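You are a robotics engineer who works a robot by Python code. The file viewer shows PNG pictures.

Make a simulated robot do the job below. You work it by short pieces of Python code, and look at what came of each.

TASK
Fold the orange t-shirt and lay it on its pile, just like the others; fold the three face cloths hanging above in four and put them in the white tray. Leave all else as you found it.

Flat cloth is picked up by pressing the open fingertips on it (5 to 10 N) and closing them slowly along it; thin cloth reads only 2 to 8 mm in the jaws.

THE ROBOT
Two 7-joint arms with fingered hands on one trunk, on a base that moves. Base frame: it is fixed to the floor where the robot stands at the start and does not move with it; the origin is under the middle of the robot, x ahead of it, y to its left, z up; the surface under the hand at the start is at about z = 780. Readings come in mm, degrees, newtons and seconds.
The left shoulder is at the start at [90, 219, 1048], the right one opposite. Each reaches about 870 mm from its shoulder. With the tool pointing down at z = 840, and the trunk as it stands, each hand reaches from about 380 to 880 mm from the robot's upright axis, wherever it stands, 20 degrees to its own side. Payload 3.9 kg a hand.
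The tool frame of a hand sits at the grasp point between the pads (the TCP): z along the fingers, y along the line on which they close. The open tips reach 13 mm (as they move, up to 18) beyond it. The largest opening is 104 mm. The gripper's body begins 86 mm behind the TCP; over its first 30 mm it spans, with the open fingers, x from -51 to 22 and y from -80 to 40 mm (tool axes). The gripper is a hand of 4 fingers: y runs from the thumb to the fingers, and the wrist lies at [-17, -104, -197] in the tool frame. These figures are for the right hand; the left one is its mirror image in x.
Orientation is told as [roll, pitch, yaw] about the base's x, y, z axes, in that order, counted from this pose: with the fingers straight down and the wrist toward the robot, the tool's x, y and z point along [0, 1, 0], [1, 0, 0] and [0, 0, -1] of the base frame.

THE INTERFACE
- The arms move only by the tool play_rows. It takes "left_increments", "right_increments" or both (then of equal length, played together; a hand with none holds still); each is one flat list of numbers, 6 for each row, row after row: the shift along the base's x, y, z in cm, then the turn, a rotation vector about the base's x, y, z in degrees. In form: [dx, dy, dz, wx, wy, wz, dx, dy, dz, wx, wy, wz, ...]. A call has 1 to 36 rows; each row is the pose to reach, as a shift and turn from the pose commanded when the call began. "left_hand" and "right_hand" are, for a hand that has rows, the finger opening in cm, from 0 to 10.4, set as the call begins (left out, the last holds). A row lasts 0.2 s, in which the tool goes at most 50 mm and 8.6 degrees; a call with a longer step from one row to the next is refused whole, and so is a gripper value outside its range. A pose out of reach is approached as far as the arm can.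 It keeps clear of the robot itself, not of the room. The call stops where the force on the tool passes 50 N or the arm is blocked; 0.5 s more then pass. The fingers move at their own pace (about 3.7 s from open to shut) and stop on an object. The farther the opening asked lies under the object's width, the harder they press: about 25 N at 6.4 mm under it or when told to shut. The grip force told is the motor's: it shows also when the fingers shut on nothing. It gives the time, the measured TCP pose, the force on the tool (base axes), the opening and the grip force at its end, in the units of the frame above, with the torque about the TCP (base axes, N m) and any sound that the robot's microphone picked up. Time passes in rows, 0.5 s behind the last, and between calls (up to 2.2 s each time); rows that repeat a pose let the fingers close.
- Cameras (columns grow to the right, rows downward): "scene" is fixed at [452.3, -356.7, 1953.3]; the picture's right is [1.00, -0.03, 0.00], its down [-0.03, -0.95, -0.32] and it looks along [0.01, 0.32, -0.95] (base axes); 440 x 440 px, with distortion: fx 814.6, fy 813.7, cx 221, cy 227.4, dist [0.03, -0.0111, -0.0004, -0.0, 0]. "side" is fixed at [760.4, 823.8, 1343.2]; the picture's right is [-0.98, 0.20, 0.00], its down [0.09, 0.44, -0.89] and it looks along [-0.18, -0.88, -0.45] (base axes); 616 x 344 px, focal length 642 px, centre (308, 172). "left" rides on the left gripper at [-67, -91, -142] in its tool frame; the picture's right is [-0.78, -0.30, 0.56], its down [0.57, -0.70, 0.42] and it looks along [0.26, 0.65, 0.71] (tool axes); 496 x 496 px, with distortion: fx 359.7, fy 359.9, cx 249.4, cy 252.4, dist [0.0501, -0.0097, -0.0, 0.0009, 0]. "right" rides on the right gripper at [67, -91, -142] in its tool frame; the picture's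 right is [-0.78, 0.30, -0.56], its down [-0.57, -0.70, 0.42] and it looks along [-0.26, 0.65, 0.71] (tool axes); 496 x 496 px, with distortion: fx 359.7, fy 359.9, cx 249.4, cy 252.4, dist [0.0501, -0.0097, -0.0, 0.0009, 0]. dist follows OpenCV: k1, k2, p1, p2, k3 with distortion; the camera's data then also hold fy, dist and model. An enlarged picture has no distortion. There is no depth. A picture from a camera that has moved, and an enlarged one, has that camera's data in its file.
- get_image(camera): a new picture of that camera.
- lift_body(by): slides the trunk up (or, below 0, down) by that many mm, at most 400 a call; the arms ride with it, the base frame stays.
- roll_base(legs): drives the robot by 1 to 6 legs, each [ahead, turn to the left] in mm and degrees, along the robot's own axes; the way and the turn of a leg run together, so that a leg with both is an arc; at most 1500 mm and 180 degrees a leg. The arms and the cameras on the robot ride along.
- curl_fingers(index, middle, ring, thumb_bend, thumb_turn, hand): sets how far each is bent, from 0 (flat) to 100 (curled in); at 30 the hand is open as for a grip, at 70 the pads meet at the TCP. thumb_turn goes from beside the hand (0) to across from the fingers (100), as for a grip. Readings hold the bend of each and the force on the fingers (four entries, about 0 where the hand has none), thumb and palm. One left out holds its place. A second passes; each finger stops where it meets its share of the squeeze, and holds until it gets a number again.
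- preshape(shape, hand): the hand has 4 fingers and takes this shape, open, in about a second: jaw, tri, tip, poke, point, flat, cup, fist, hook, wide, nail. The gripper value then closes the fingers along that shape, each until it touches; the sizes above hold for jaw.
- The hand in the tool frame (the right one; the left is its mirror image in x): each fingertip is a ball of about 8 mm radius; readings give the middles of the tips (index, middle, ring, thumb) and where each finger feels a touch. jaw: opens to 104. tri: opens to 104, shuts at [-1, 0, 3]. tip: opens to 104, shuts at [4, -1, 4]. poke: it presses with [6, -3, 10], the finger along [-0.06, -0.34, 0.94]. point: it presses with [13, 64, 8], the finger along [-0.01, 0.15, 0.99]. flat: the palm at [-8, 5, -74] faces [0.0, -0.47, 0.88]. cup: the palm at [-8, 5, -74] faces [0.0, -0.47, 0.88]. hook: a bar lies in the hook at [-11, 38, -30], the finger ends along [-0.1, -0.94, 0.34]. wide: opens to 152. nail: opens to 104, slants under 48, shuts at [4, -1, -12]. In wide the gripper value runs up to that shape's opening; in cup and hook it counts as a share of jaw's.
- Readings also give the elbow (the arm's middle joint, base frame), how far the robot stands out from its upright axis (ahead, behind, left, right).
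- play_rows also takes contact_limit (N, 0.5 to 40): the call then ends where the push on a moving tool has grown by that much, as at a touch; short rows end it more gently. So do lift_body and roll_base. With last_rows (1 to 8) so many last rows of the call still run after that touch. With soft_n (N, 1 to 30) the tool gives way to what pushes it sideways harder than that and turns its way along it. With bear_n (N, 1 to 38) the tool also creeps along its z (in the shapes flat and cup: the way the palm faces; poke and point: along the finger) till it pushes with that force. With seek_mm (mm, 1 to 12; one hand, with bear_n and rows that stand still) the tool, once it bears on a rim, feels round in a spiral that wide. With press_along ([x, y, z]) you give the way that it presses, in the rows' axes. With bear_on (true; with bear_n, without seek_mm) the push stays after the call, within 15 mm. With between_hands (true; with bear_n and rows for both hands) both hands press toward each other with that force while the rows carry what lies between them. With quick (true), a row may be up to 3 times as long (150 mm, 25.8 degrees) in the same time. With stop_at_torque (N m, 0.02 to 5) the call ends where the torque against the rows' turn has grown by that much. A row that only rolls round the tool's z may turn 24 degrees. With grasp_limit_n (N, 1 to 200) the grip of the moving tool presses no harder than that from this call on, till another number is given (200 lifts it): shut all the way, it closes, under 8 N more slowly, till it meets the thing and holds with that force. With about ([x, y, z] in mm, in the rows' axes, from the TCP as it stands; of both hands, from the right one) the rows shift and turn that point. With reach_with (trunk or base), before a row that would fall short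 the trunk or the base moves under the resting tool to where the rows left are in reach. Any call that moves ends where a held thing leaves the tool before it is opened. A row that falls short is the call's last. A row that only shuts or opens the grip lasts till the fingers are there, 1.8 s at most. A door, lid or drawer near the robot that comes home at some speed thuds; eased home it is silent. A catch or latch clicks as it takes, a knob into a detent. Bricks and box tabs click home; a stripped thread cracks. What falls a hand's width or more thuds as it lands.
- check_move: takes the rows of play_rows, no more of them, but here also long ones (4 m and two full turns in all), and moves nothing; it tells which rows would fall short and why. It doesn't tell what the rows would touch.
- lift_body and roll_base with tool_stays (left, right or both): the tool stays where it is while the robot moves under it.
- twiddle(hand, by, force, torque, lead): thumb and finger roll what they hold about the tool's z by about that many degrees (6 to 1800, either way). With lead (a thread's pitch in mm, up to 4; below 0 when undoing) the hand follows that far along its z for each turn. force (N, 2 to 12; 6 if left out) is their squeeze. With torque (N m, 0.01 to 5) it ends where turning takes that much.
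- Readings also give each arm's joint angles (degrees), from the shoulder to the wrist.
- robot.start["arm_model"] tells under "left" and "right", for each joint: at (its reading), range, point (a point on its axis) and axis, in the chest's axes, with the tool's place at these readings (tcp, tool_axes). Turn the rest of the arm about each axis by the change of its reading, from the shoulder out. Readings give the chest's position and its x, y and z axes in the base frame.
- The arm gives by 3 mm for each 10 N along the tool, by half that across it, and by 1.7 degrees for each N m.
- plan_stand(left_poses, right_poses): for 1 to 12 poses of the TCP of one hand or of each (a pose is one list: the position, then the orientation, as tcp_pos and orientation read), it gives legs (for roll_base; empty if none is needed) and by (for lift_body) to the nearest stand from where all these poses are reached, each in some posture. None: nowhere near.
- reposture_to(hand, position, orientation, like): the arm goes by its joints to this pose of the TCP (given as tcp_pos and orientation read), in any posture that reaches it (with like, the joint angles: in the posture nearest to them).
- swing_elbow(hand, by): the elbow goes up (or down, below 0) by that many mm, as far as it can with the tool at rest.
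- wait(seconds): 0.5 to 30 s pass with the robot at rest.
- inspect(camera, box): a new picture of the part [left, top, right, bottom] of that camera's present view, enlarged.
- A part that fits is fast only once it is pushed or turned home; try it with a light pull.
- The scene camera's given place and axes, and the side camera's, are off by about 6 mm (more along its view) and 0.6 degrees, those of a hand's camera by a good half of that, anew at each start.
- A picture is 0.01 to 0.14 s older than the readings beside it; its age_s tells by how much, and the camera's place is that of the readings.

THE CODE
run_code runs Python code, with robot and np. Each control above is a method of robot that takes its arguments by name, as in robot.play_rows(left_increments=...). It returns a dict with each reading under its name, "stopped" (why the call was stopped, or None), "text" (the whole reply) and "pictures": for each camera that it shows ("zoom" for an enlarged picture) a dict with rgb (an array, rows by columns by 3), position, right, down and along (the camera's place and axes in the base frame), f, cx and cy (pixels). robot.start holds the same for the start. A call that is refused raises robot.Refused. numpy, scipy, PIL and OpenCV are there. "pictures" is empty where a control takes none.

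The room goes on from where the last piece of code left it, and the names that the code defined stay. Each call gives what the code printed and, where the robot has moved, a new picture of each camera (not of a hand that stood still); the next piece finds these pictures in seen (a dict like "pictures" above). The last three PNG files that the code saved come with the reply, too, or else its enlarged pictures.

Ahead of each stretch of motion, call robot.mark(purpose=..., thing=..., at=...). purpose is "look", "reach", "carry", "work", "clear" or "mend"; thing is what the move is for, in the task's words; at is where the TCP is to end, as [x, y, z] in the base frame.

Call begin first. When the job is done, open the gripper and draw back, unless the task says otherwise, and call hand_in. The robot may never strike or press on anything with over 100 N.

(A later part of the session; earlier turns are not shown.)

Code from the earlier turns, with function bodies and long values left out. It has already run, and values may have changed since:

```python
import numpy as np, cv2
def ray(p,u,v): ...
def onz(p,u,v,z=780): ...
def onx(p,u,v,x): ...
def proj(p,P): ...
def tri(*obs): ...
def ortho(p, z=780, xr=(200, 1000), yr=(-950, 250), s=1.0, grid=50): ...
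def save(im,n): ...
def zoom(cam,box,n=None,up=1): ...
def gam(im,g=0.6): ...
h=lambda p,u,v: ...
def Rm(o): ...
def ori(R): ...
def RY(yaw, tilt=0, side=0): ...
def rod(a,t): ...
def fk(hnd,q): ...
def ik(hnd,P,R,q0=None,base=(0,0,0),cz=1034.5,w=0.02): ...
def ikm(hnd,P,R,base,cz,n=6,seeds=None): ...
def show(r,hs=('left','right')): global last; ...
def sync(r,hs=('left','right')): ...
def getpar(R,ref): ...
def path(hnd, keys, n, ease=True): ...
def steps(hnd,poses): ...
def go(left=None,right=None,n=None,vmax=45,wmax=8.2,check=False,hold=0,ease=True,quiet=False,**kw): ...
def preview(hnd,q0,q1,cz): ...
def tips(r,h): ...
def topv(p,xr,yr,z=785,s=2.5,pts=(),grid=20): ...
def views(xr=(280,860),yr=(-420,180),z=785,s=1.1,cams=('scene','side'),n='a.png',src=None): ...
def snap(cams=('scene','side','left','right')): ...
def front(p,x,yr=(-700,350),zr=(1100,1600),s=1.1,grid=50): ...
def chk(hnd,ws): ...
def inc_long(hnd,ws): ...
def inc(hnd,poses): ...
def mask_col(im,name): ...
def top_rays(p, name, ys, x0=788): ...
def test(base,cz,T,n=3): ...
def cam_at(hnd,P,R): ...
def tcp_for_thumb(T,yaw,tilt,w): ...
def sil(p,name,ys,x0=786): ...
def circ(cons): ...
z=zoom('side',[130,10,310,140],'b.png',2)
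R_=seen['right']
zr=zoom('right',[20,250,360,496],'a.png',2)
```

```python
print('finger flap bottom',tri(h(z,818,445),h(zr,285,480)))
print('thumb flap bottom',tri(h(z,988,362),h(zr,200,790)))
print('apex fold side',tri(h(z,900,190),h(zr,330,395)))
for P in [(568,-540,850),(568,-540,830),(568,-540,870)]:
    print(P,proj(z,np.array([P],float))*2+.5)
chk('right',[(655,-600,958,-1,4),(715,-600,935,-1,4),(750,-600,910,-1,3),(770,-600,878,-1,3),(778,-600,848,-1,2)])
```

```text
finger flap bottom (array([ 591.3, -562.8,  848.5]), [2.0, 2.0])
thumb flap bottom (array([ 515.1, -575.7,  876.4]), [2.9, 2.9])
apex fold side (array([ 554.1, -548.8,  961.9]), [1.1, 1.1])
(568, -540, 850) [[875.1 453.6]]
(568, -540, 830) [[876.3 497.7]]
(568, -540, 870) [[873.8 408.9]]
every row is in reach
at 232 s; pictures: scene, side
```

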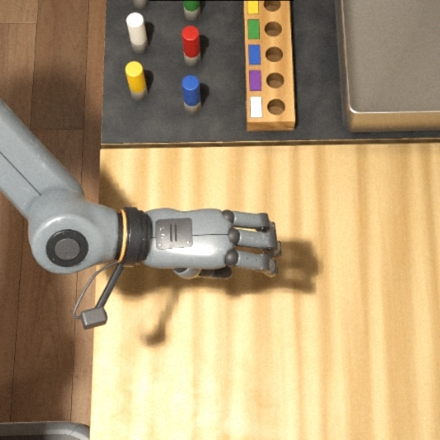

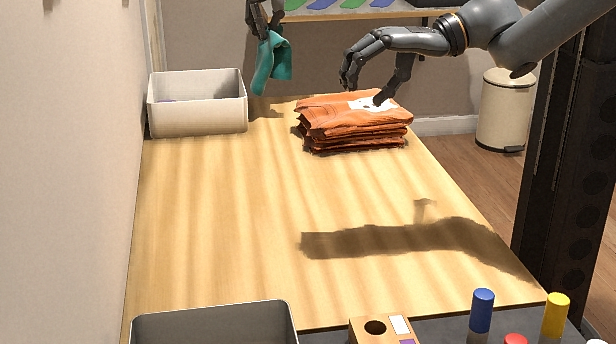

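```python
r=go(right=[(0.3,655,-596,956,-1,4),(0.52,715,-594,932,-1,4),(0.7,750,-593,906,-1,3),(0.85,769,-593,876,-1,3),(1,777,-593,848,-1,2)],n=16)
z=zoom('side',[130,10,310,140],'b.png',2)
zr=zoom('right',[20,180,400,496],'a.png',2)
```

```text
16 rows
t 235.9 stopped None chest [-7.8, -388.3, 1240.7]
  right [776.0, -594.4, 844.0] [0.2, -1.8, -0.9] F [0.5, 0.0, 1.6] w 0.0 g 15.1 ff [0.0, 0.1, 0.0, 0.0, 0.0, 0.0] elb [359.0, -667.9, 1201.9] q [79.0, 29.8, -118.3, 47.9, 76.5, -21.3, 62.4]
  > right joints allow a turn about the tool's z of: [40.0, 0.0]
at 236 s; pictures: scene, right, side, b.png, a.png
```

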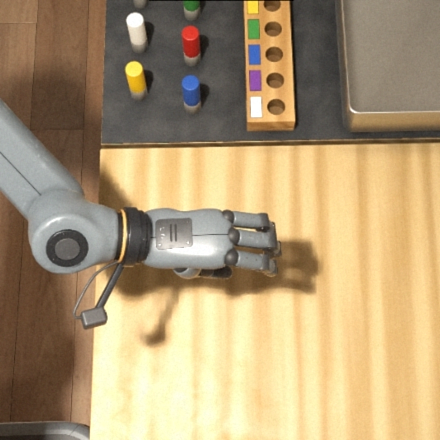

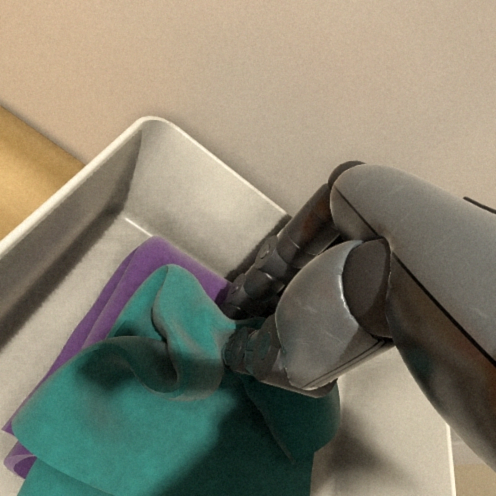

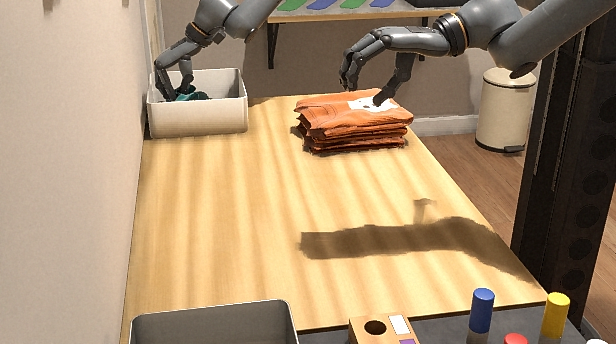

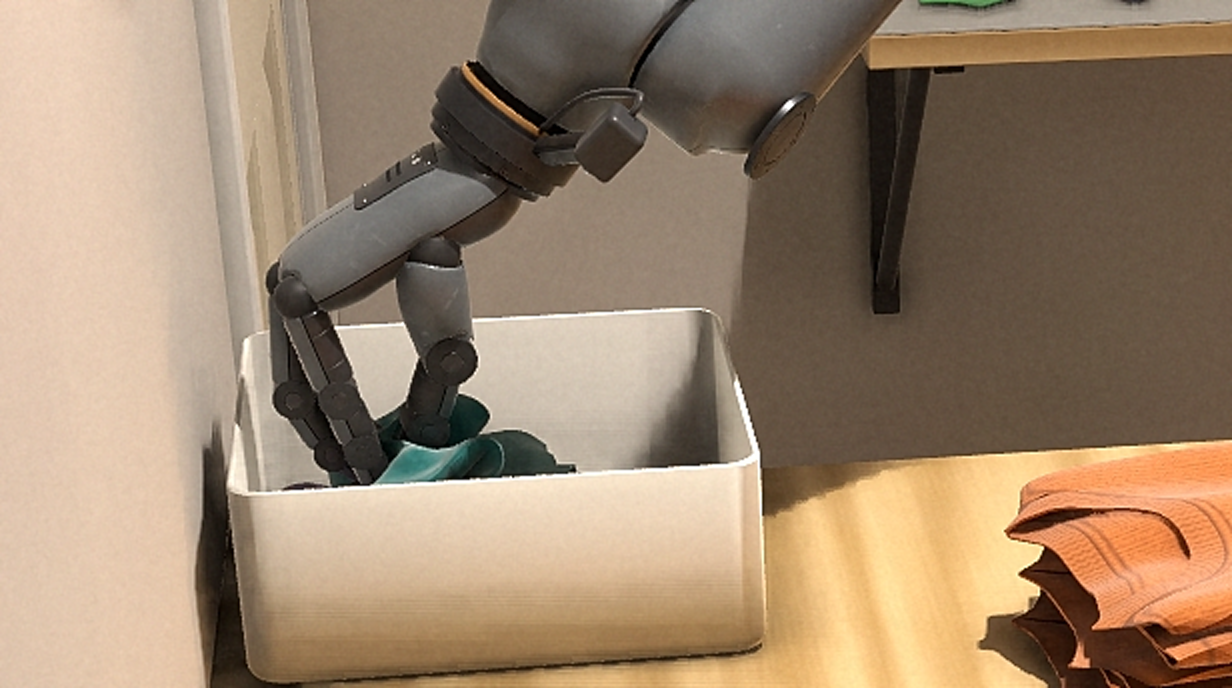

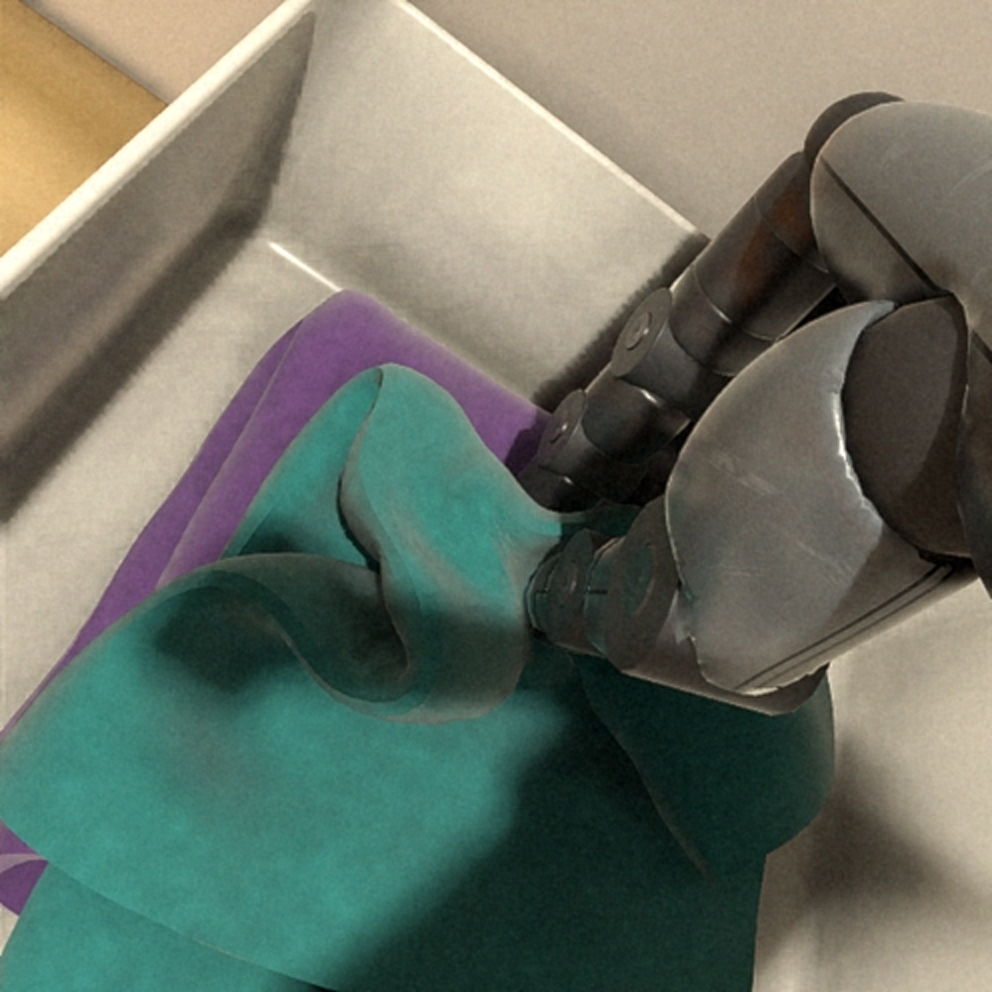

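```python
R_=seen['right']
save(np.hstack([ortho(R_,828,(620,860),(-720,-480),3,20),ortho(R_,810,(620,860),(-720,-480),3,20)]),'c.png')
zr=zoom('right',[0,330,166,496],'a.png',2)
print(R_['position'])
```

```text
[ 682.1 -525.9  985.1]
at 236 s; pictures: c.png, a.png
```

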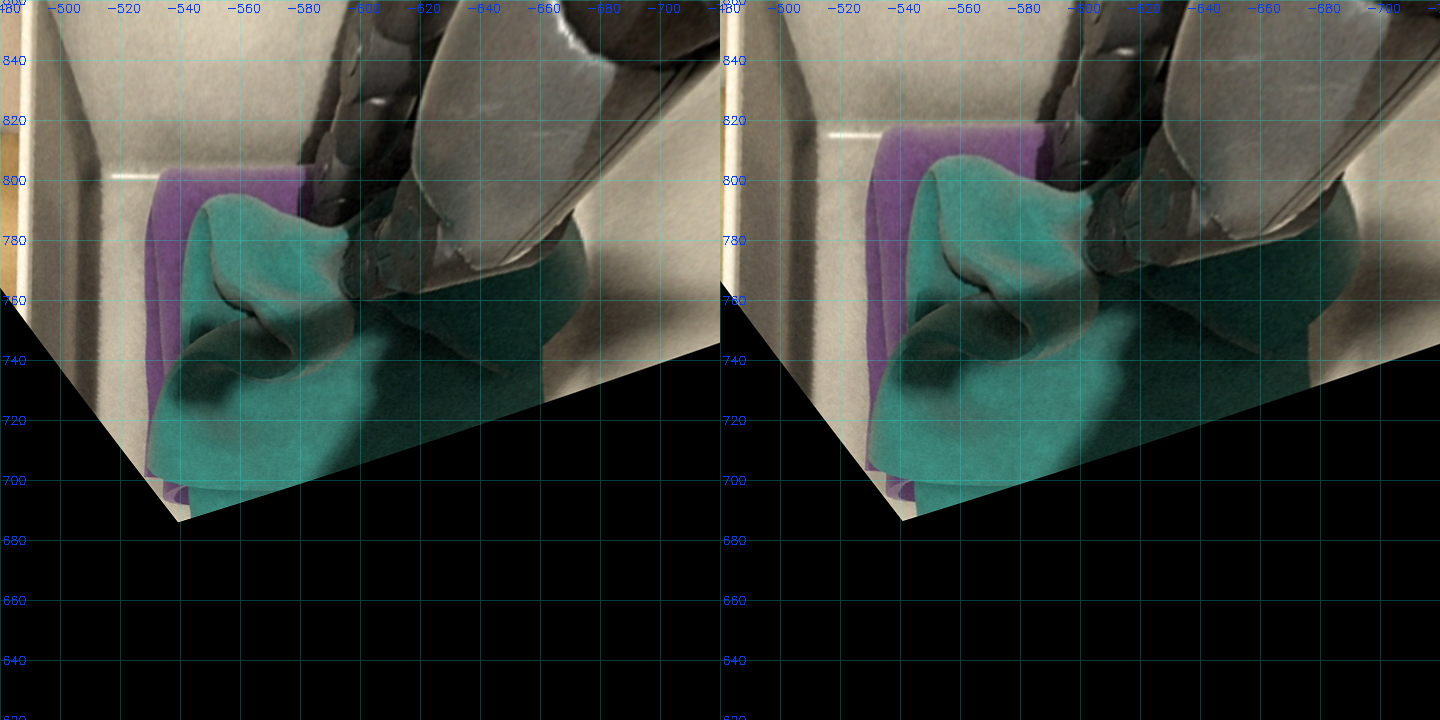

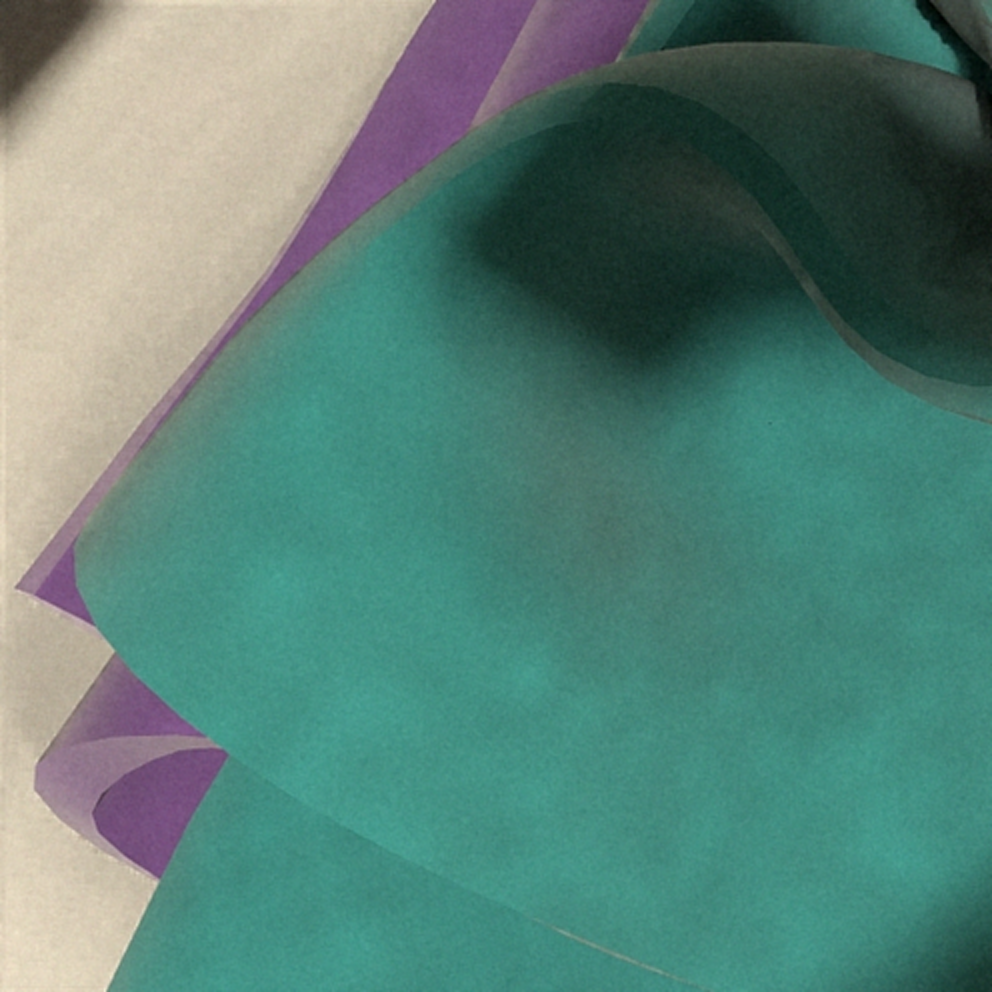

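```python
robot.mark(purpose='clear',thing='teal face cloth',at=[715,-568,945])
r=go(right=[(1,773,-593,848,-1,2)],n=7,right_hand=4.8)
z=zoom('side',[130,10,310,140],'b.png',2)
zr=zoom('right',[0,180,380,496],'a.png',2)
```

```text
7 rows
t 238.6 stopped None chest [-7.8, -388.3, 1240.7]
  right [772.2, -595.0, 844.0] [0.2, -1.9, -1.0] F [0.7, -0.2, 0.7] w 48.0 g 0.0 ff [0.0, 0.1, 0.1, 0.1, 0.0, 0.1] elb [358.0, -673.1, 1206.1] q [79.4, 31.1, -118.8, 50.1, 73.4, -21.1, 65.8]
  > right joints allow a turn about the tool's z of: [40.0, 0.0]
at 239 s; pictures: scene, right, side, b.png, a.png
```

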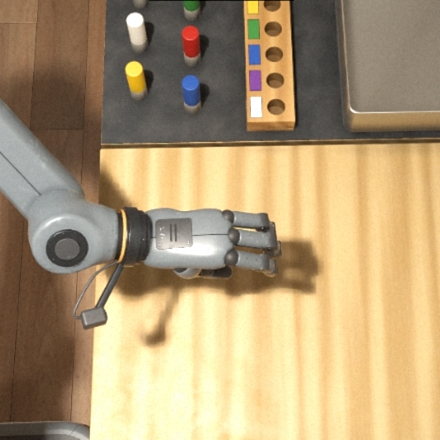

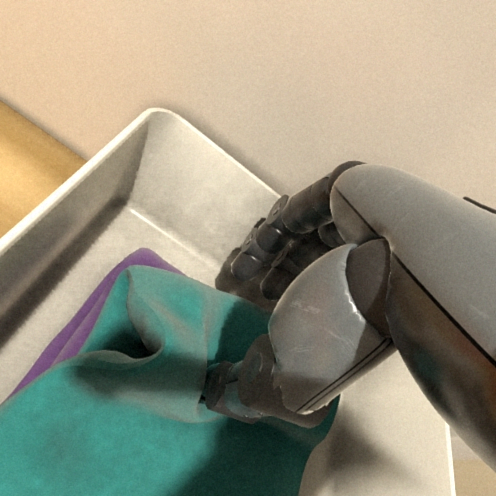

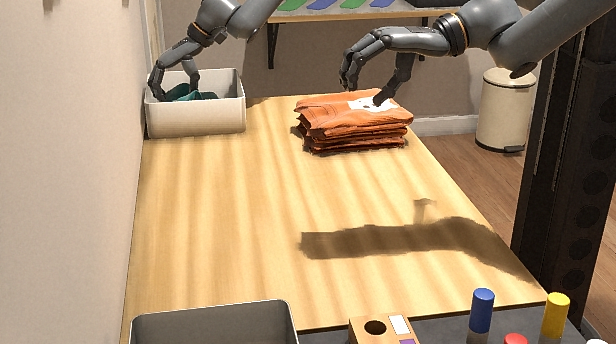

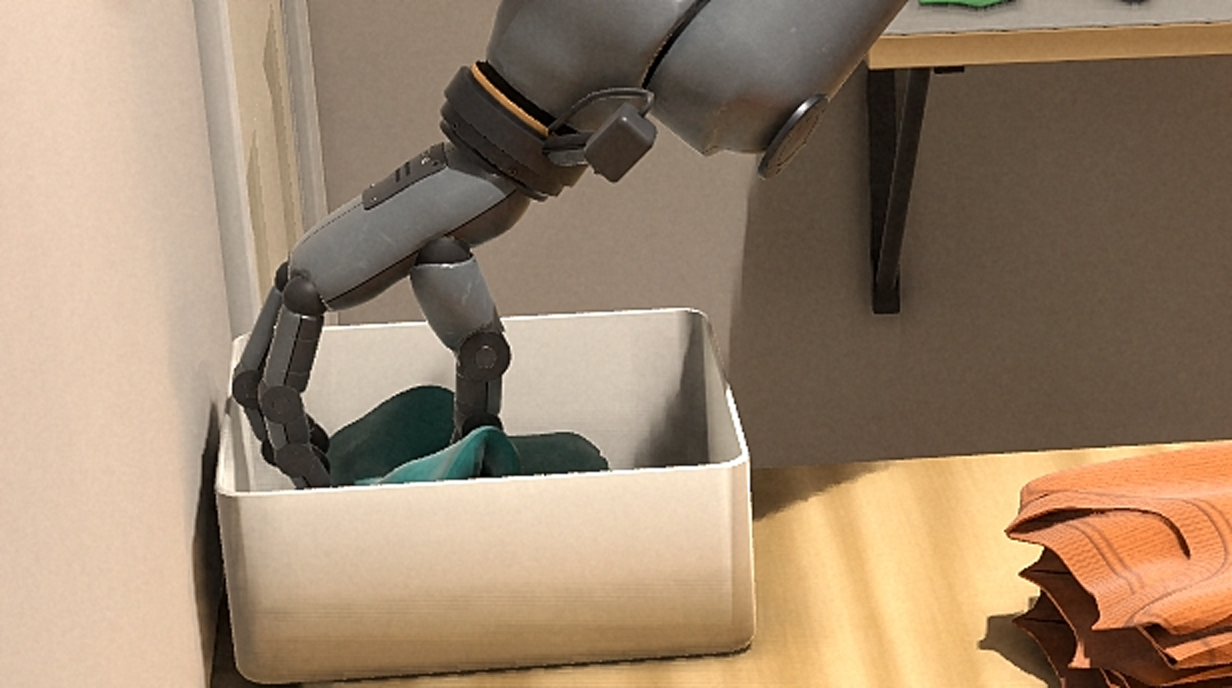

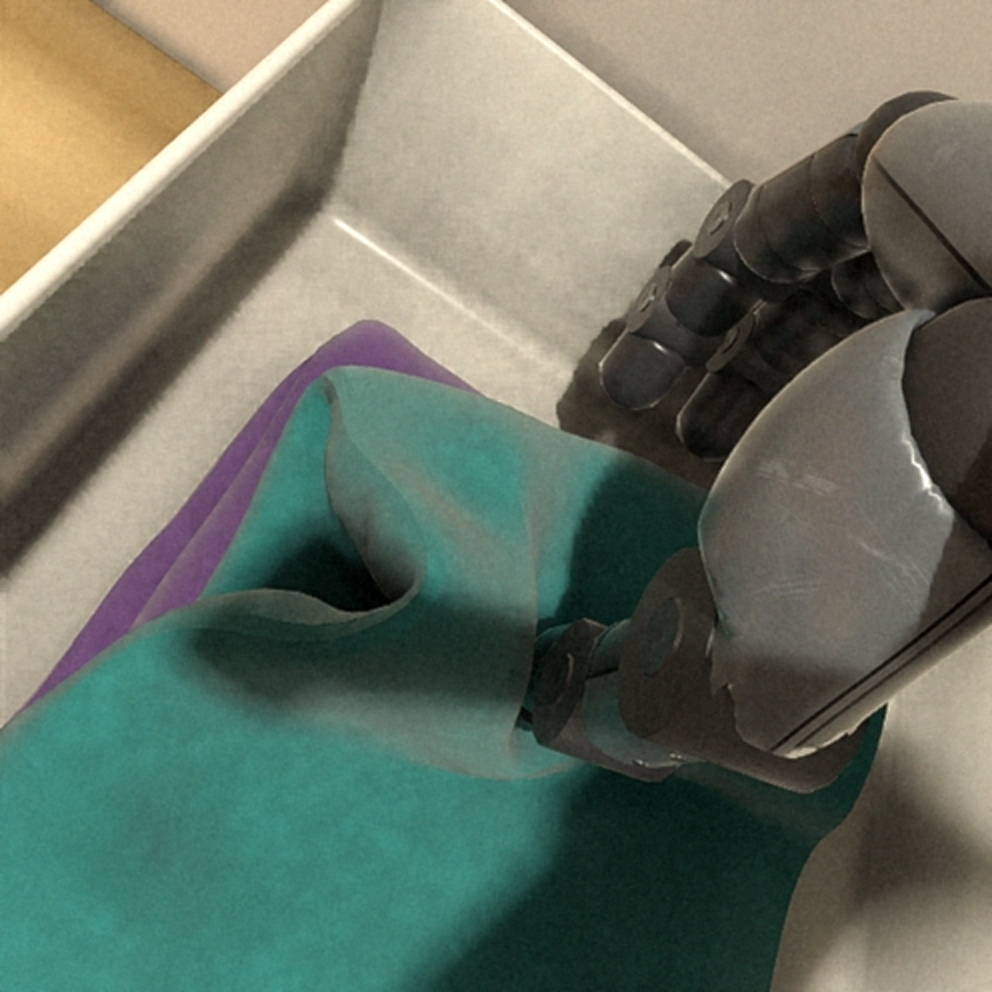

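```python
r=go(right=[(0.35,771,-592,885,-1,2),(0.6,758,-585,920,1,0),(1,715,-568,960,6,-3)],n=10)
z=zoom('side',[130,10,310,140],'b.png',2)
zr=zoom('right',[0,130,366,496],'a.png',2)
save(ortho(seen['right'],820,(600,860),(-740,-470),3,20),'c.png')
```

```text
10 rows
t 241.1 stopped None chest [-8.0, -388.6, 1237.6]
  right [714.2, -569.7, 956.2] [0.2, 3.2, 6.1] F [0.2, -0.2, 0.0] w 48.5 g 0.1 ff [0.0, 0.0, 0.0, 0.0, 0.1, 0.1] elb [336.0, -732.1, 1313.2] q [96.3, 49.6, -117.3, 82.4, 77.5, -31.1, 60.3]
  > right joints allow a turn about the tool's z of: [90.0, -10.0]
at 241 s; pictures: scene, right, side, b.png, a.png, c.png
```

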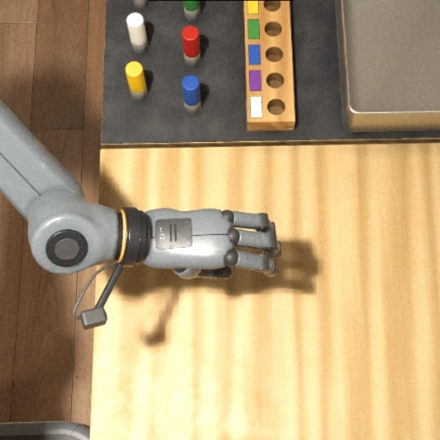

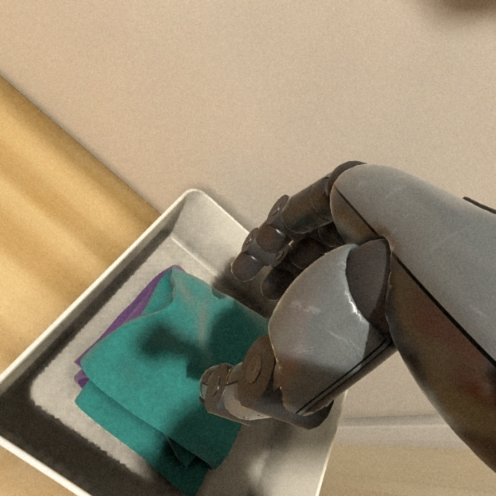

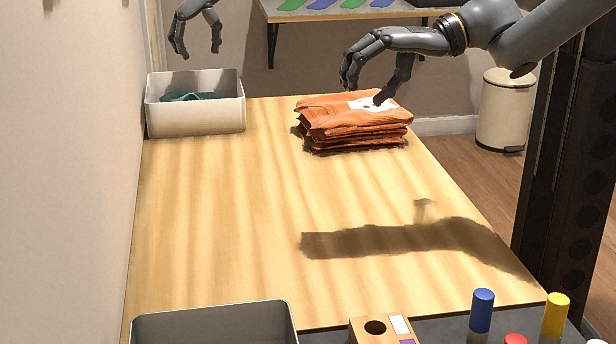

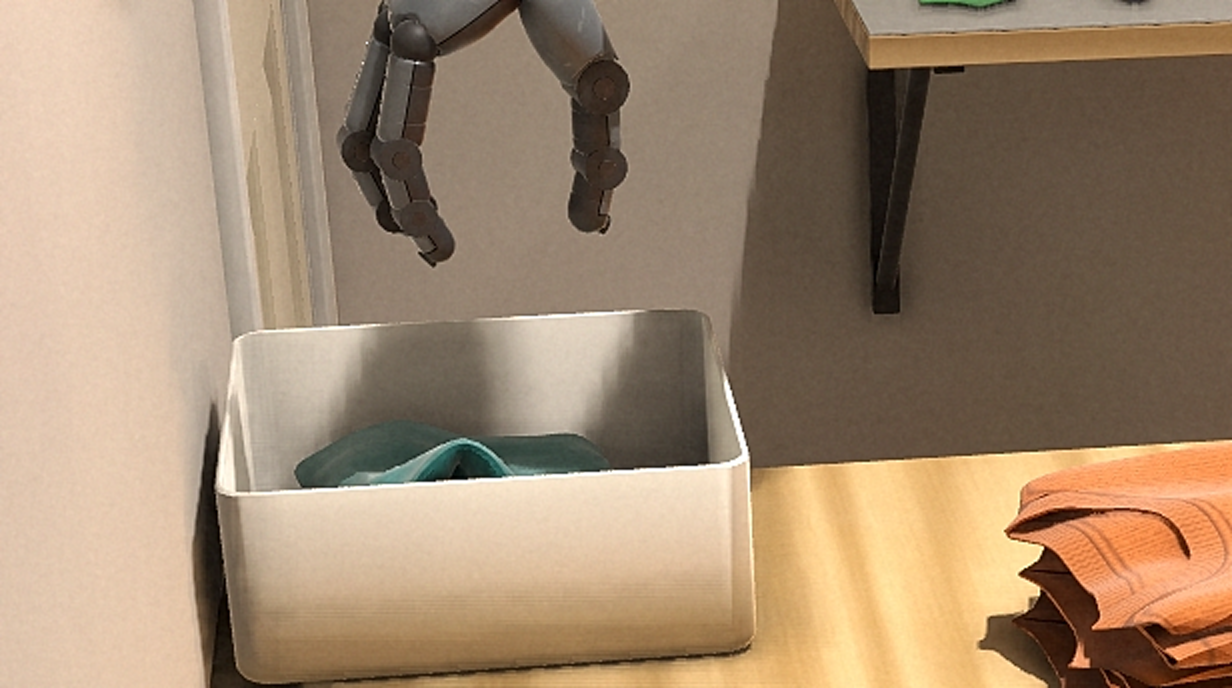

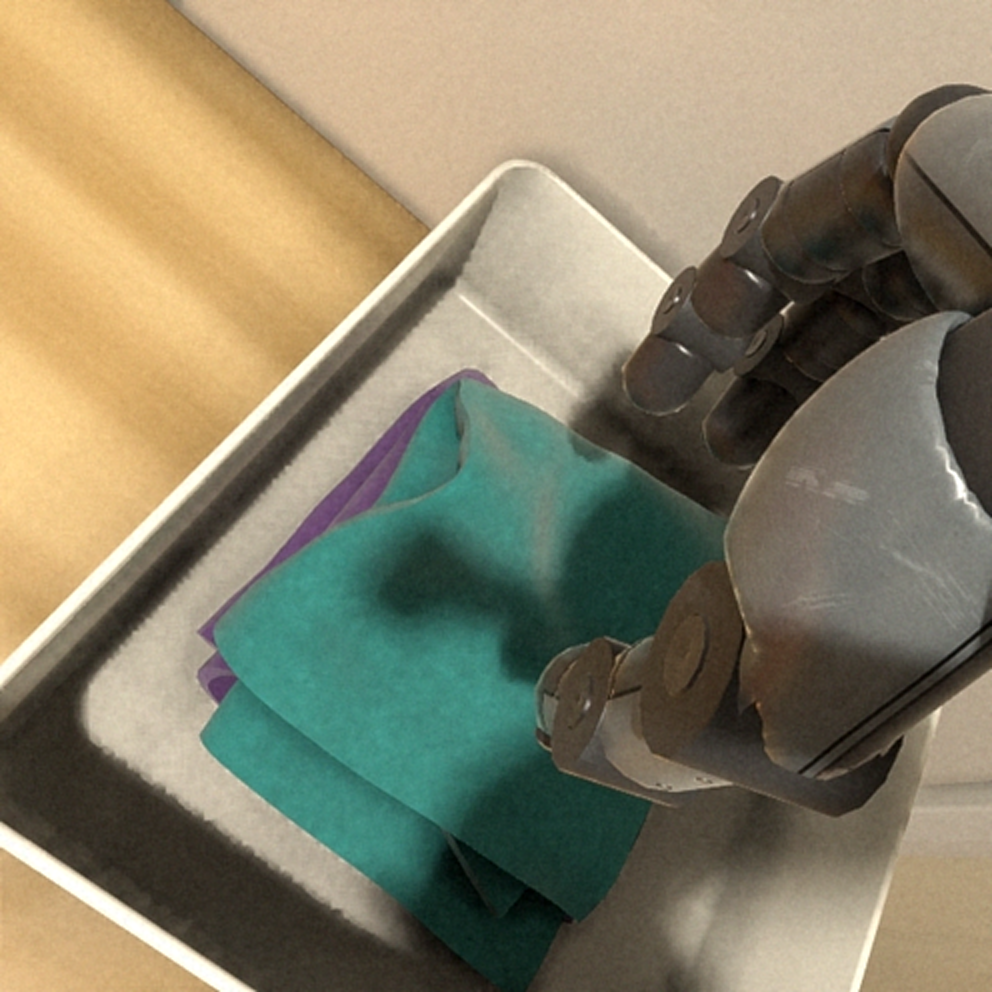

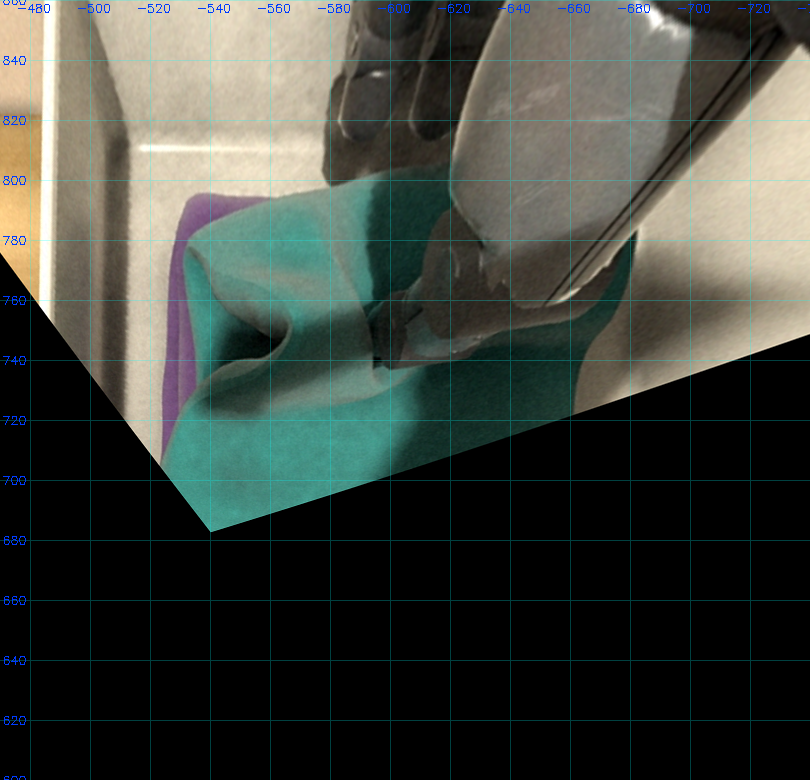

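```python
R_=seen['right']
save(np.hstack([ortho(zr,828,(620,840),(-720,-490),3.2,20),ortho(zr,805,(620,840),(-720,-490),3.2,20)]),'c.png')
print(R_['position'])
print('arch top',tri(h(z,463,437),h(zr,462,455)))
zr2=zoom('right',[60,380,260,496],'a.png',2)
```

```text
[ 625.2 -511.7 1104.9]
arch top (array([ 742.3, -542. ,  870.4]), [2.4, 2.4])
at 241 s; pictures: c.png, a.png
```

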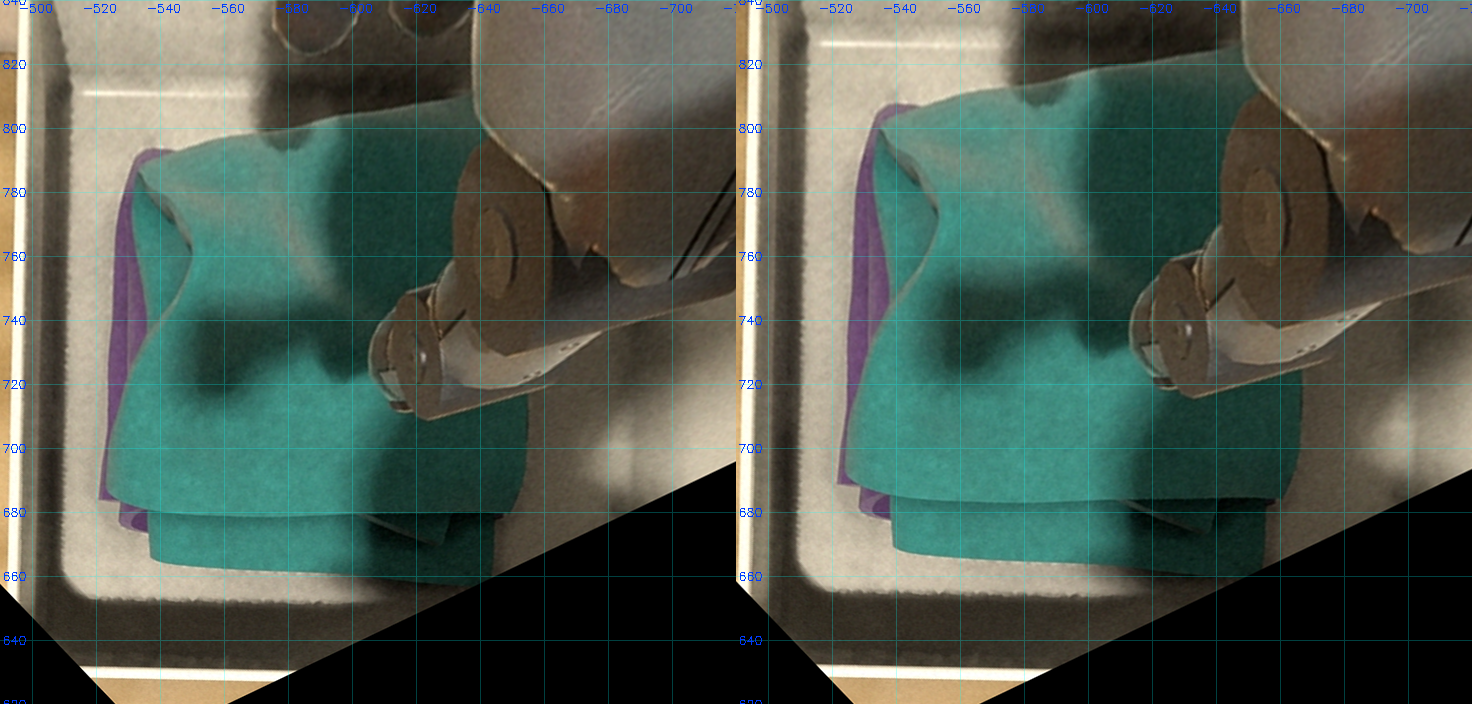

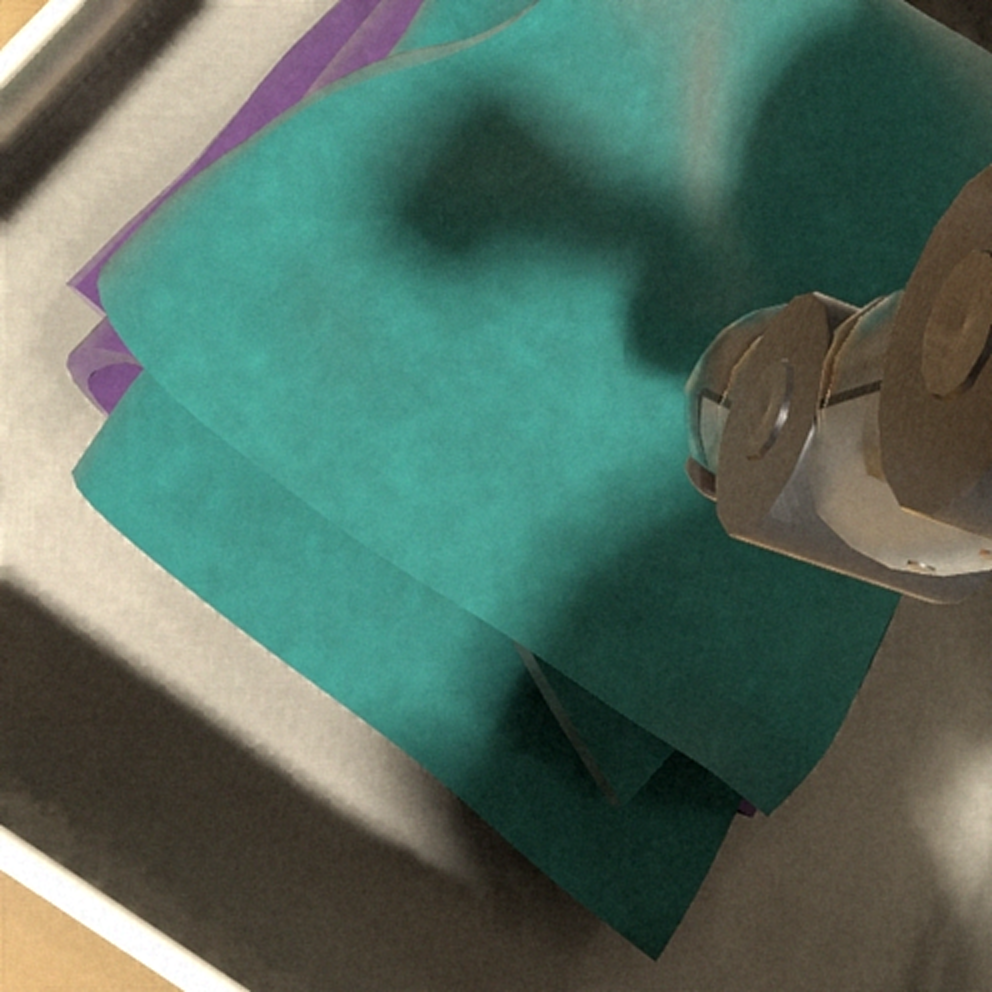

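```python
robot.mark(purpose='mend',thing='teal face cloth',at=[719,-556,846])
r=go(right=[(0.6,733,-558,905,1,0),(1,734,-556,880,0,0)],n=7,right_hand=1.2)
r=go(right=[(0.5,729,-556,862,0,0),(1,718,-556,846,0,0)],n=6,ease=False,contact_limit=4)
z=zoom('side',[130,10,310,140],'b.png',2)
zr=zoom('right',[0,130,366,496],'a.png',2)
```

```text
7 rows
t 242.8 stopped None chest [-7.7, -388.4, 1239.7]
  right [733.3, -557.9, 875.7] [0.1, 0.3, 0.1] F [0.5, 0.1, 0.4] w 11.0 g 0.0 ff [0.1, 0.1, 0.1, 0.0, 0.0, 0.0] elb [354.0, -703.0, 1251.2] q [85.8, 39.7, -117.9, 70.4, 61.5, -27.9, 78.7]
  > right joints allow a turn about the tool's z of: [60.0, -10.0]
6 rows
t 244.8 stopped None chest [-7.9, -388.5, 1240.1]
  right [717.5, -558.0, 842.4] [0.1, 0.2, 0.1] F [0.8, 0.1, 1.1] w 11.0 g 0.0 ff [0.0, 0.1, 0.0, 0.0, 0.0, 0.0] elb [351.1, -708.0, 1233.1] q [82.1, 39.4, -118.2, 70.8, 52.7, -26.9, 86.0]
  > right joints allow a turn about the tool's z of: [70.0, -20.0]
at 245 s; pictures: scene, right, side, b.png, a.png
```

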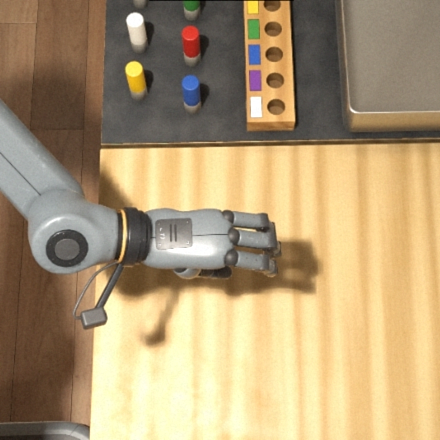

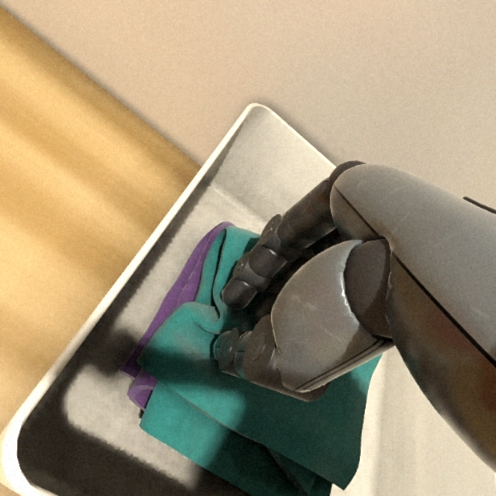

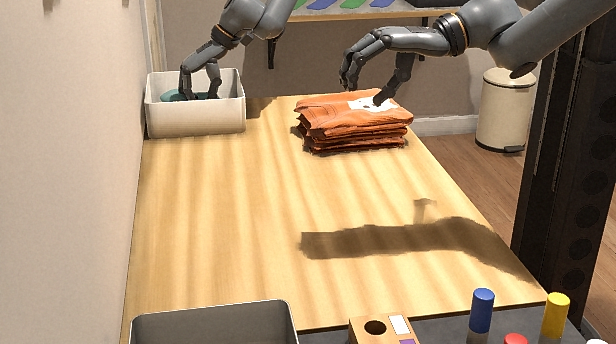

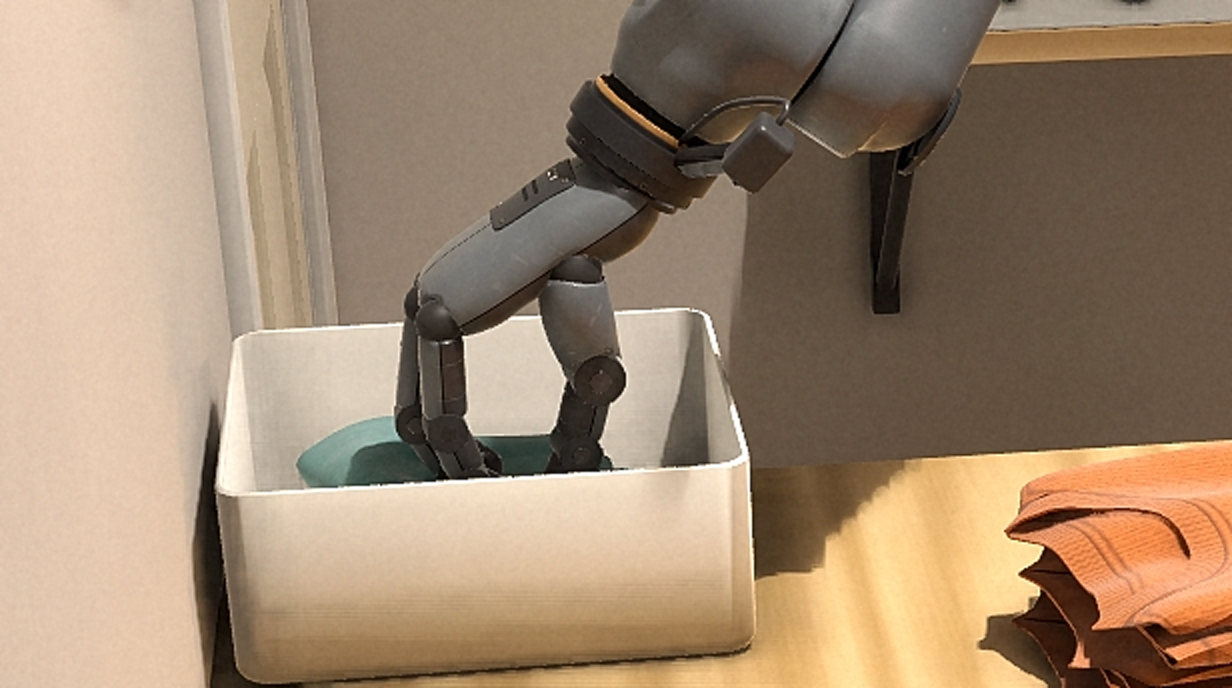

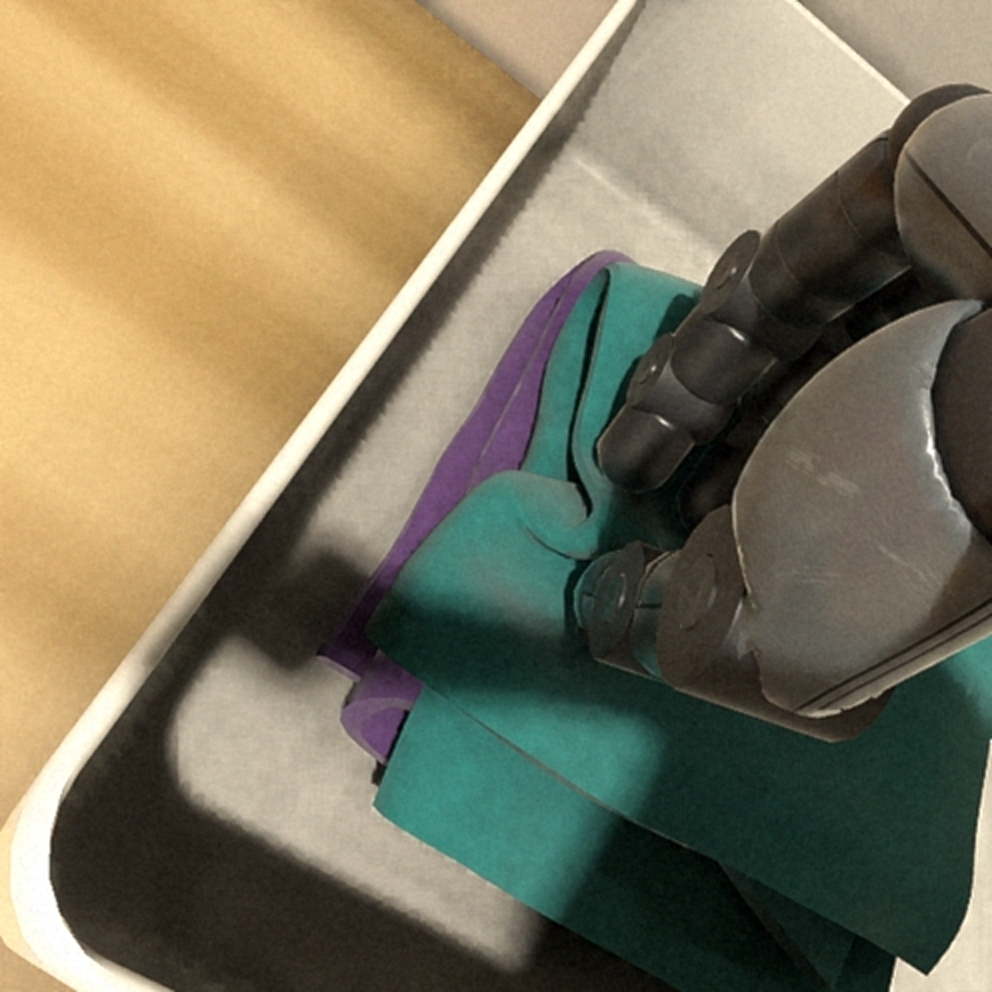

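```python
print(r['right_bend'],r['right_fingertips'])
save(ortho(zr,830,(620,840),(-720,-490),3.2,20),'c.png'); A_=ortho(zr,830,(620,840),(-720,-490),3.2,20)
r=robot.curl_fingers(thumb_bend=51,hand='right'); show(r,['right']); print(r['right_bend'],r['right_fingertips'])
zr=zoom('right',[0,130,366,496],'a.png',2)
save(np.hstack([A_,ortho(zr,830,(620,840),(-720,-490),3.2,20)]),'c.png')
```

```text
[65.0, 65.0, 65.0, 65.0, 100.0] [[8.5, 13.3, 3.0], [-11.4, 13.6, 4.1], [-31.4, 13.6, 0.3], [-0.6, -14.8, 2.5]]
t 245.7 stopped None chest [-7.9, -388.3, 1240.1]
  right [717.5, -557.7, 842.4] [0.1, 0.3, 0.1] F [0.6, 0.0, 1.2] w 32.6 g 0.1 ff [0.0, 0.1, 0.0, 0.0, 0.0, 0.0] elb [351.1, -708.0, 1233.1] q [82.1, 39.4, -118.3, 70.8, 52.8, -26.9, 86.0]
[65.0, 65.0, 65.0, 55.0, 100.0] [[8.5, 13.3, 3.0], [-11.4, 13.6, 4.1], [-31.4, 13.6, 0.3], [-2.7, -32.9, 2.6]]
at 246 s; pictures: scene, right, side, a.png, c.png
```

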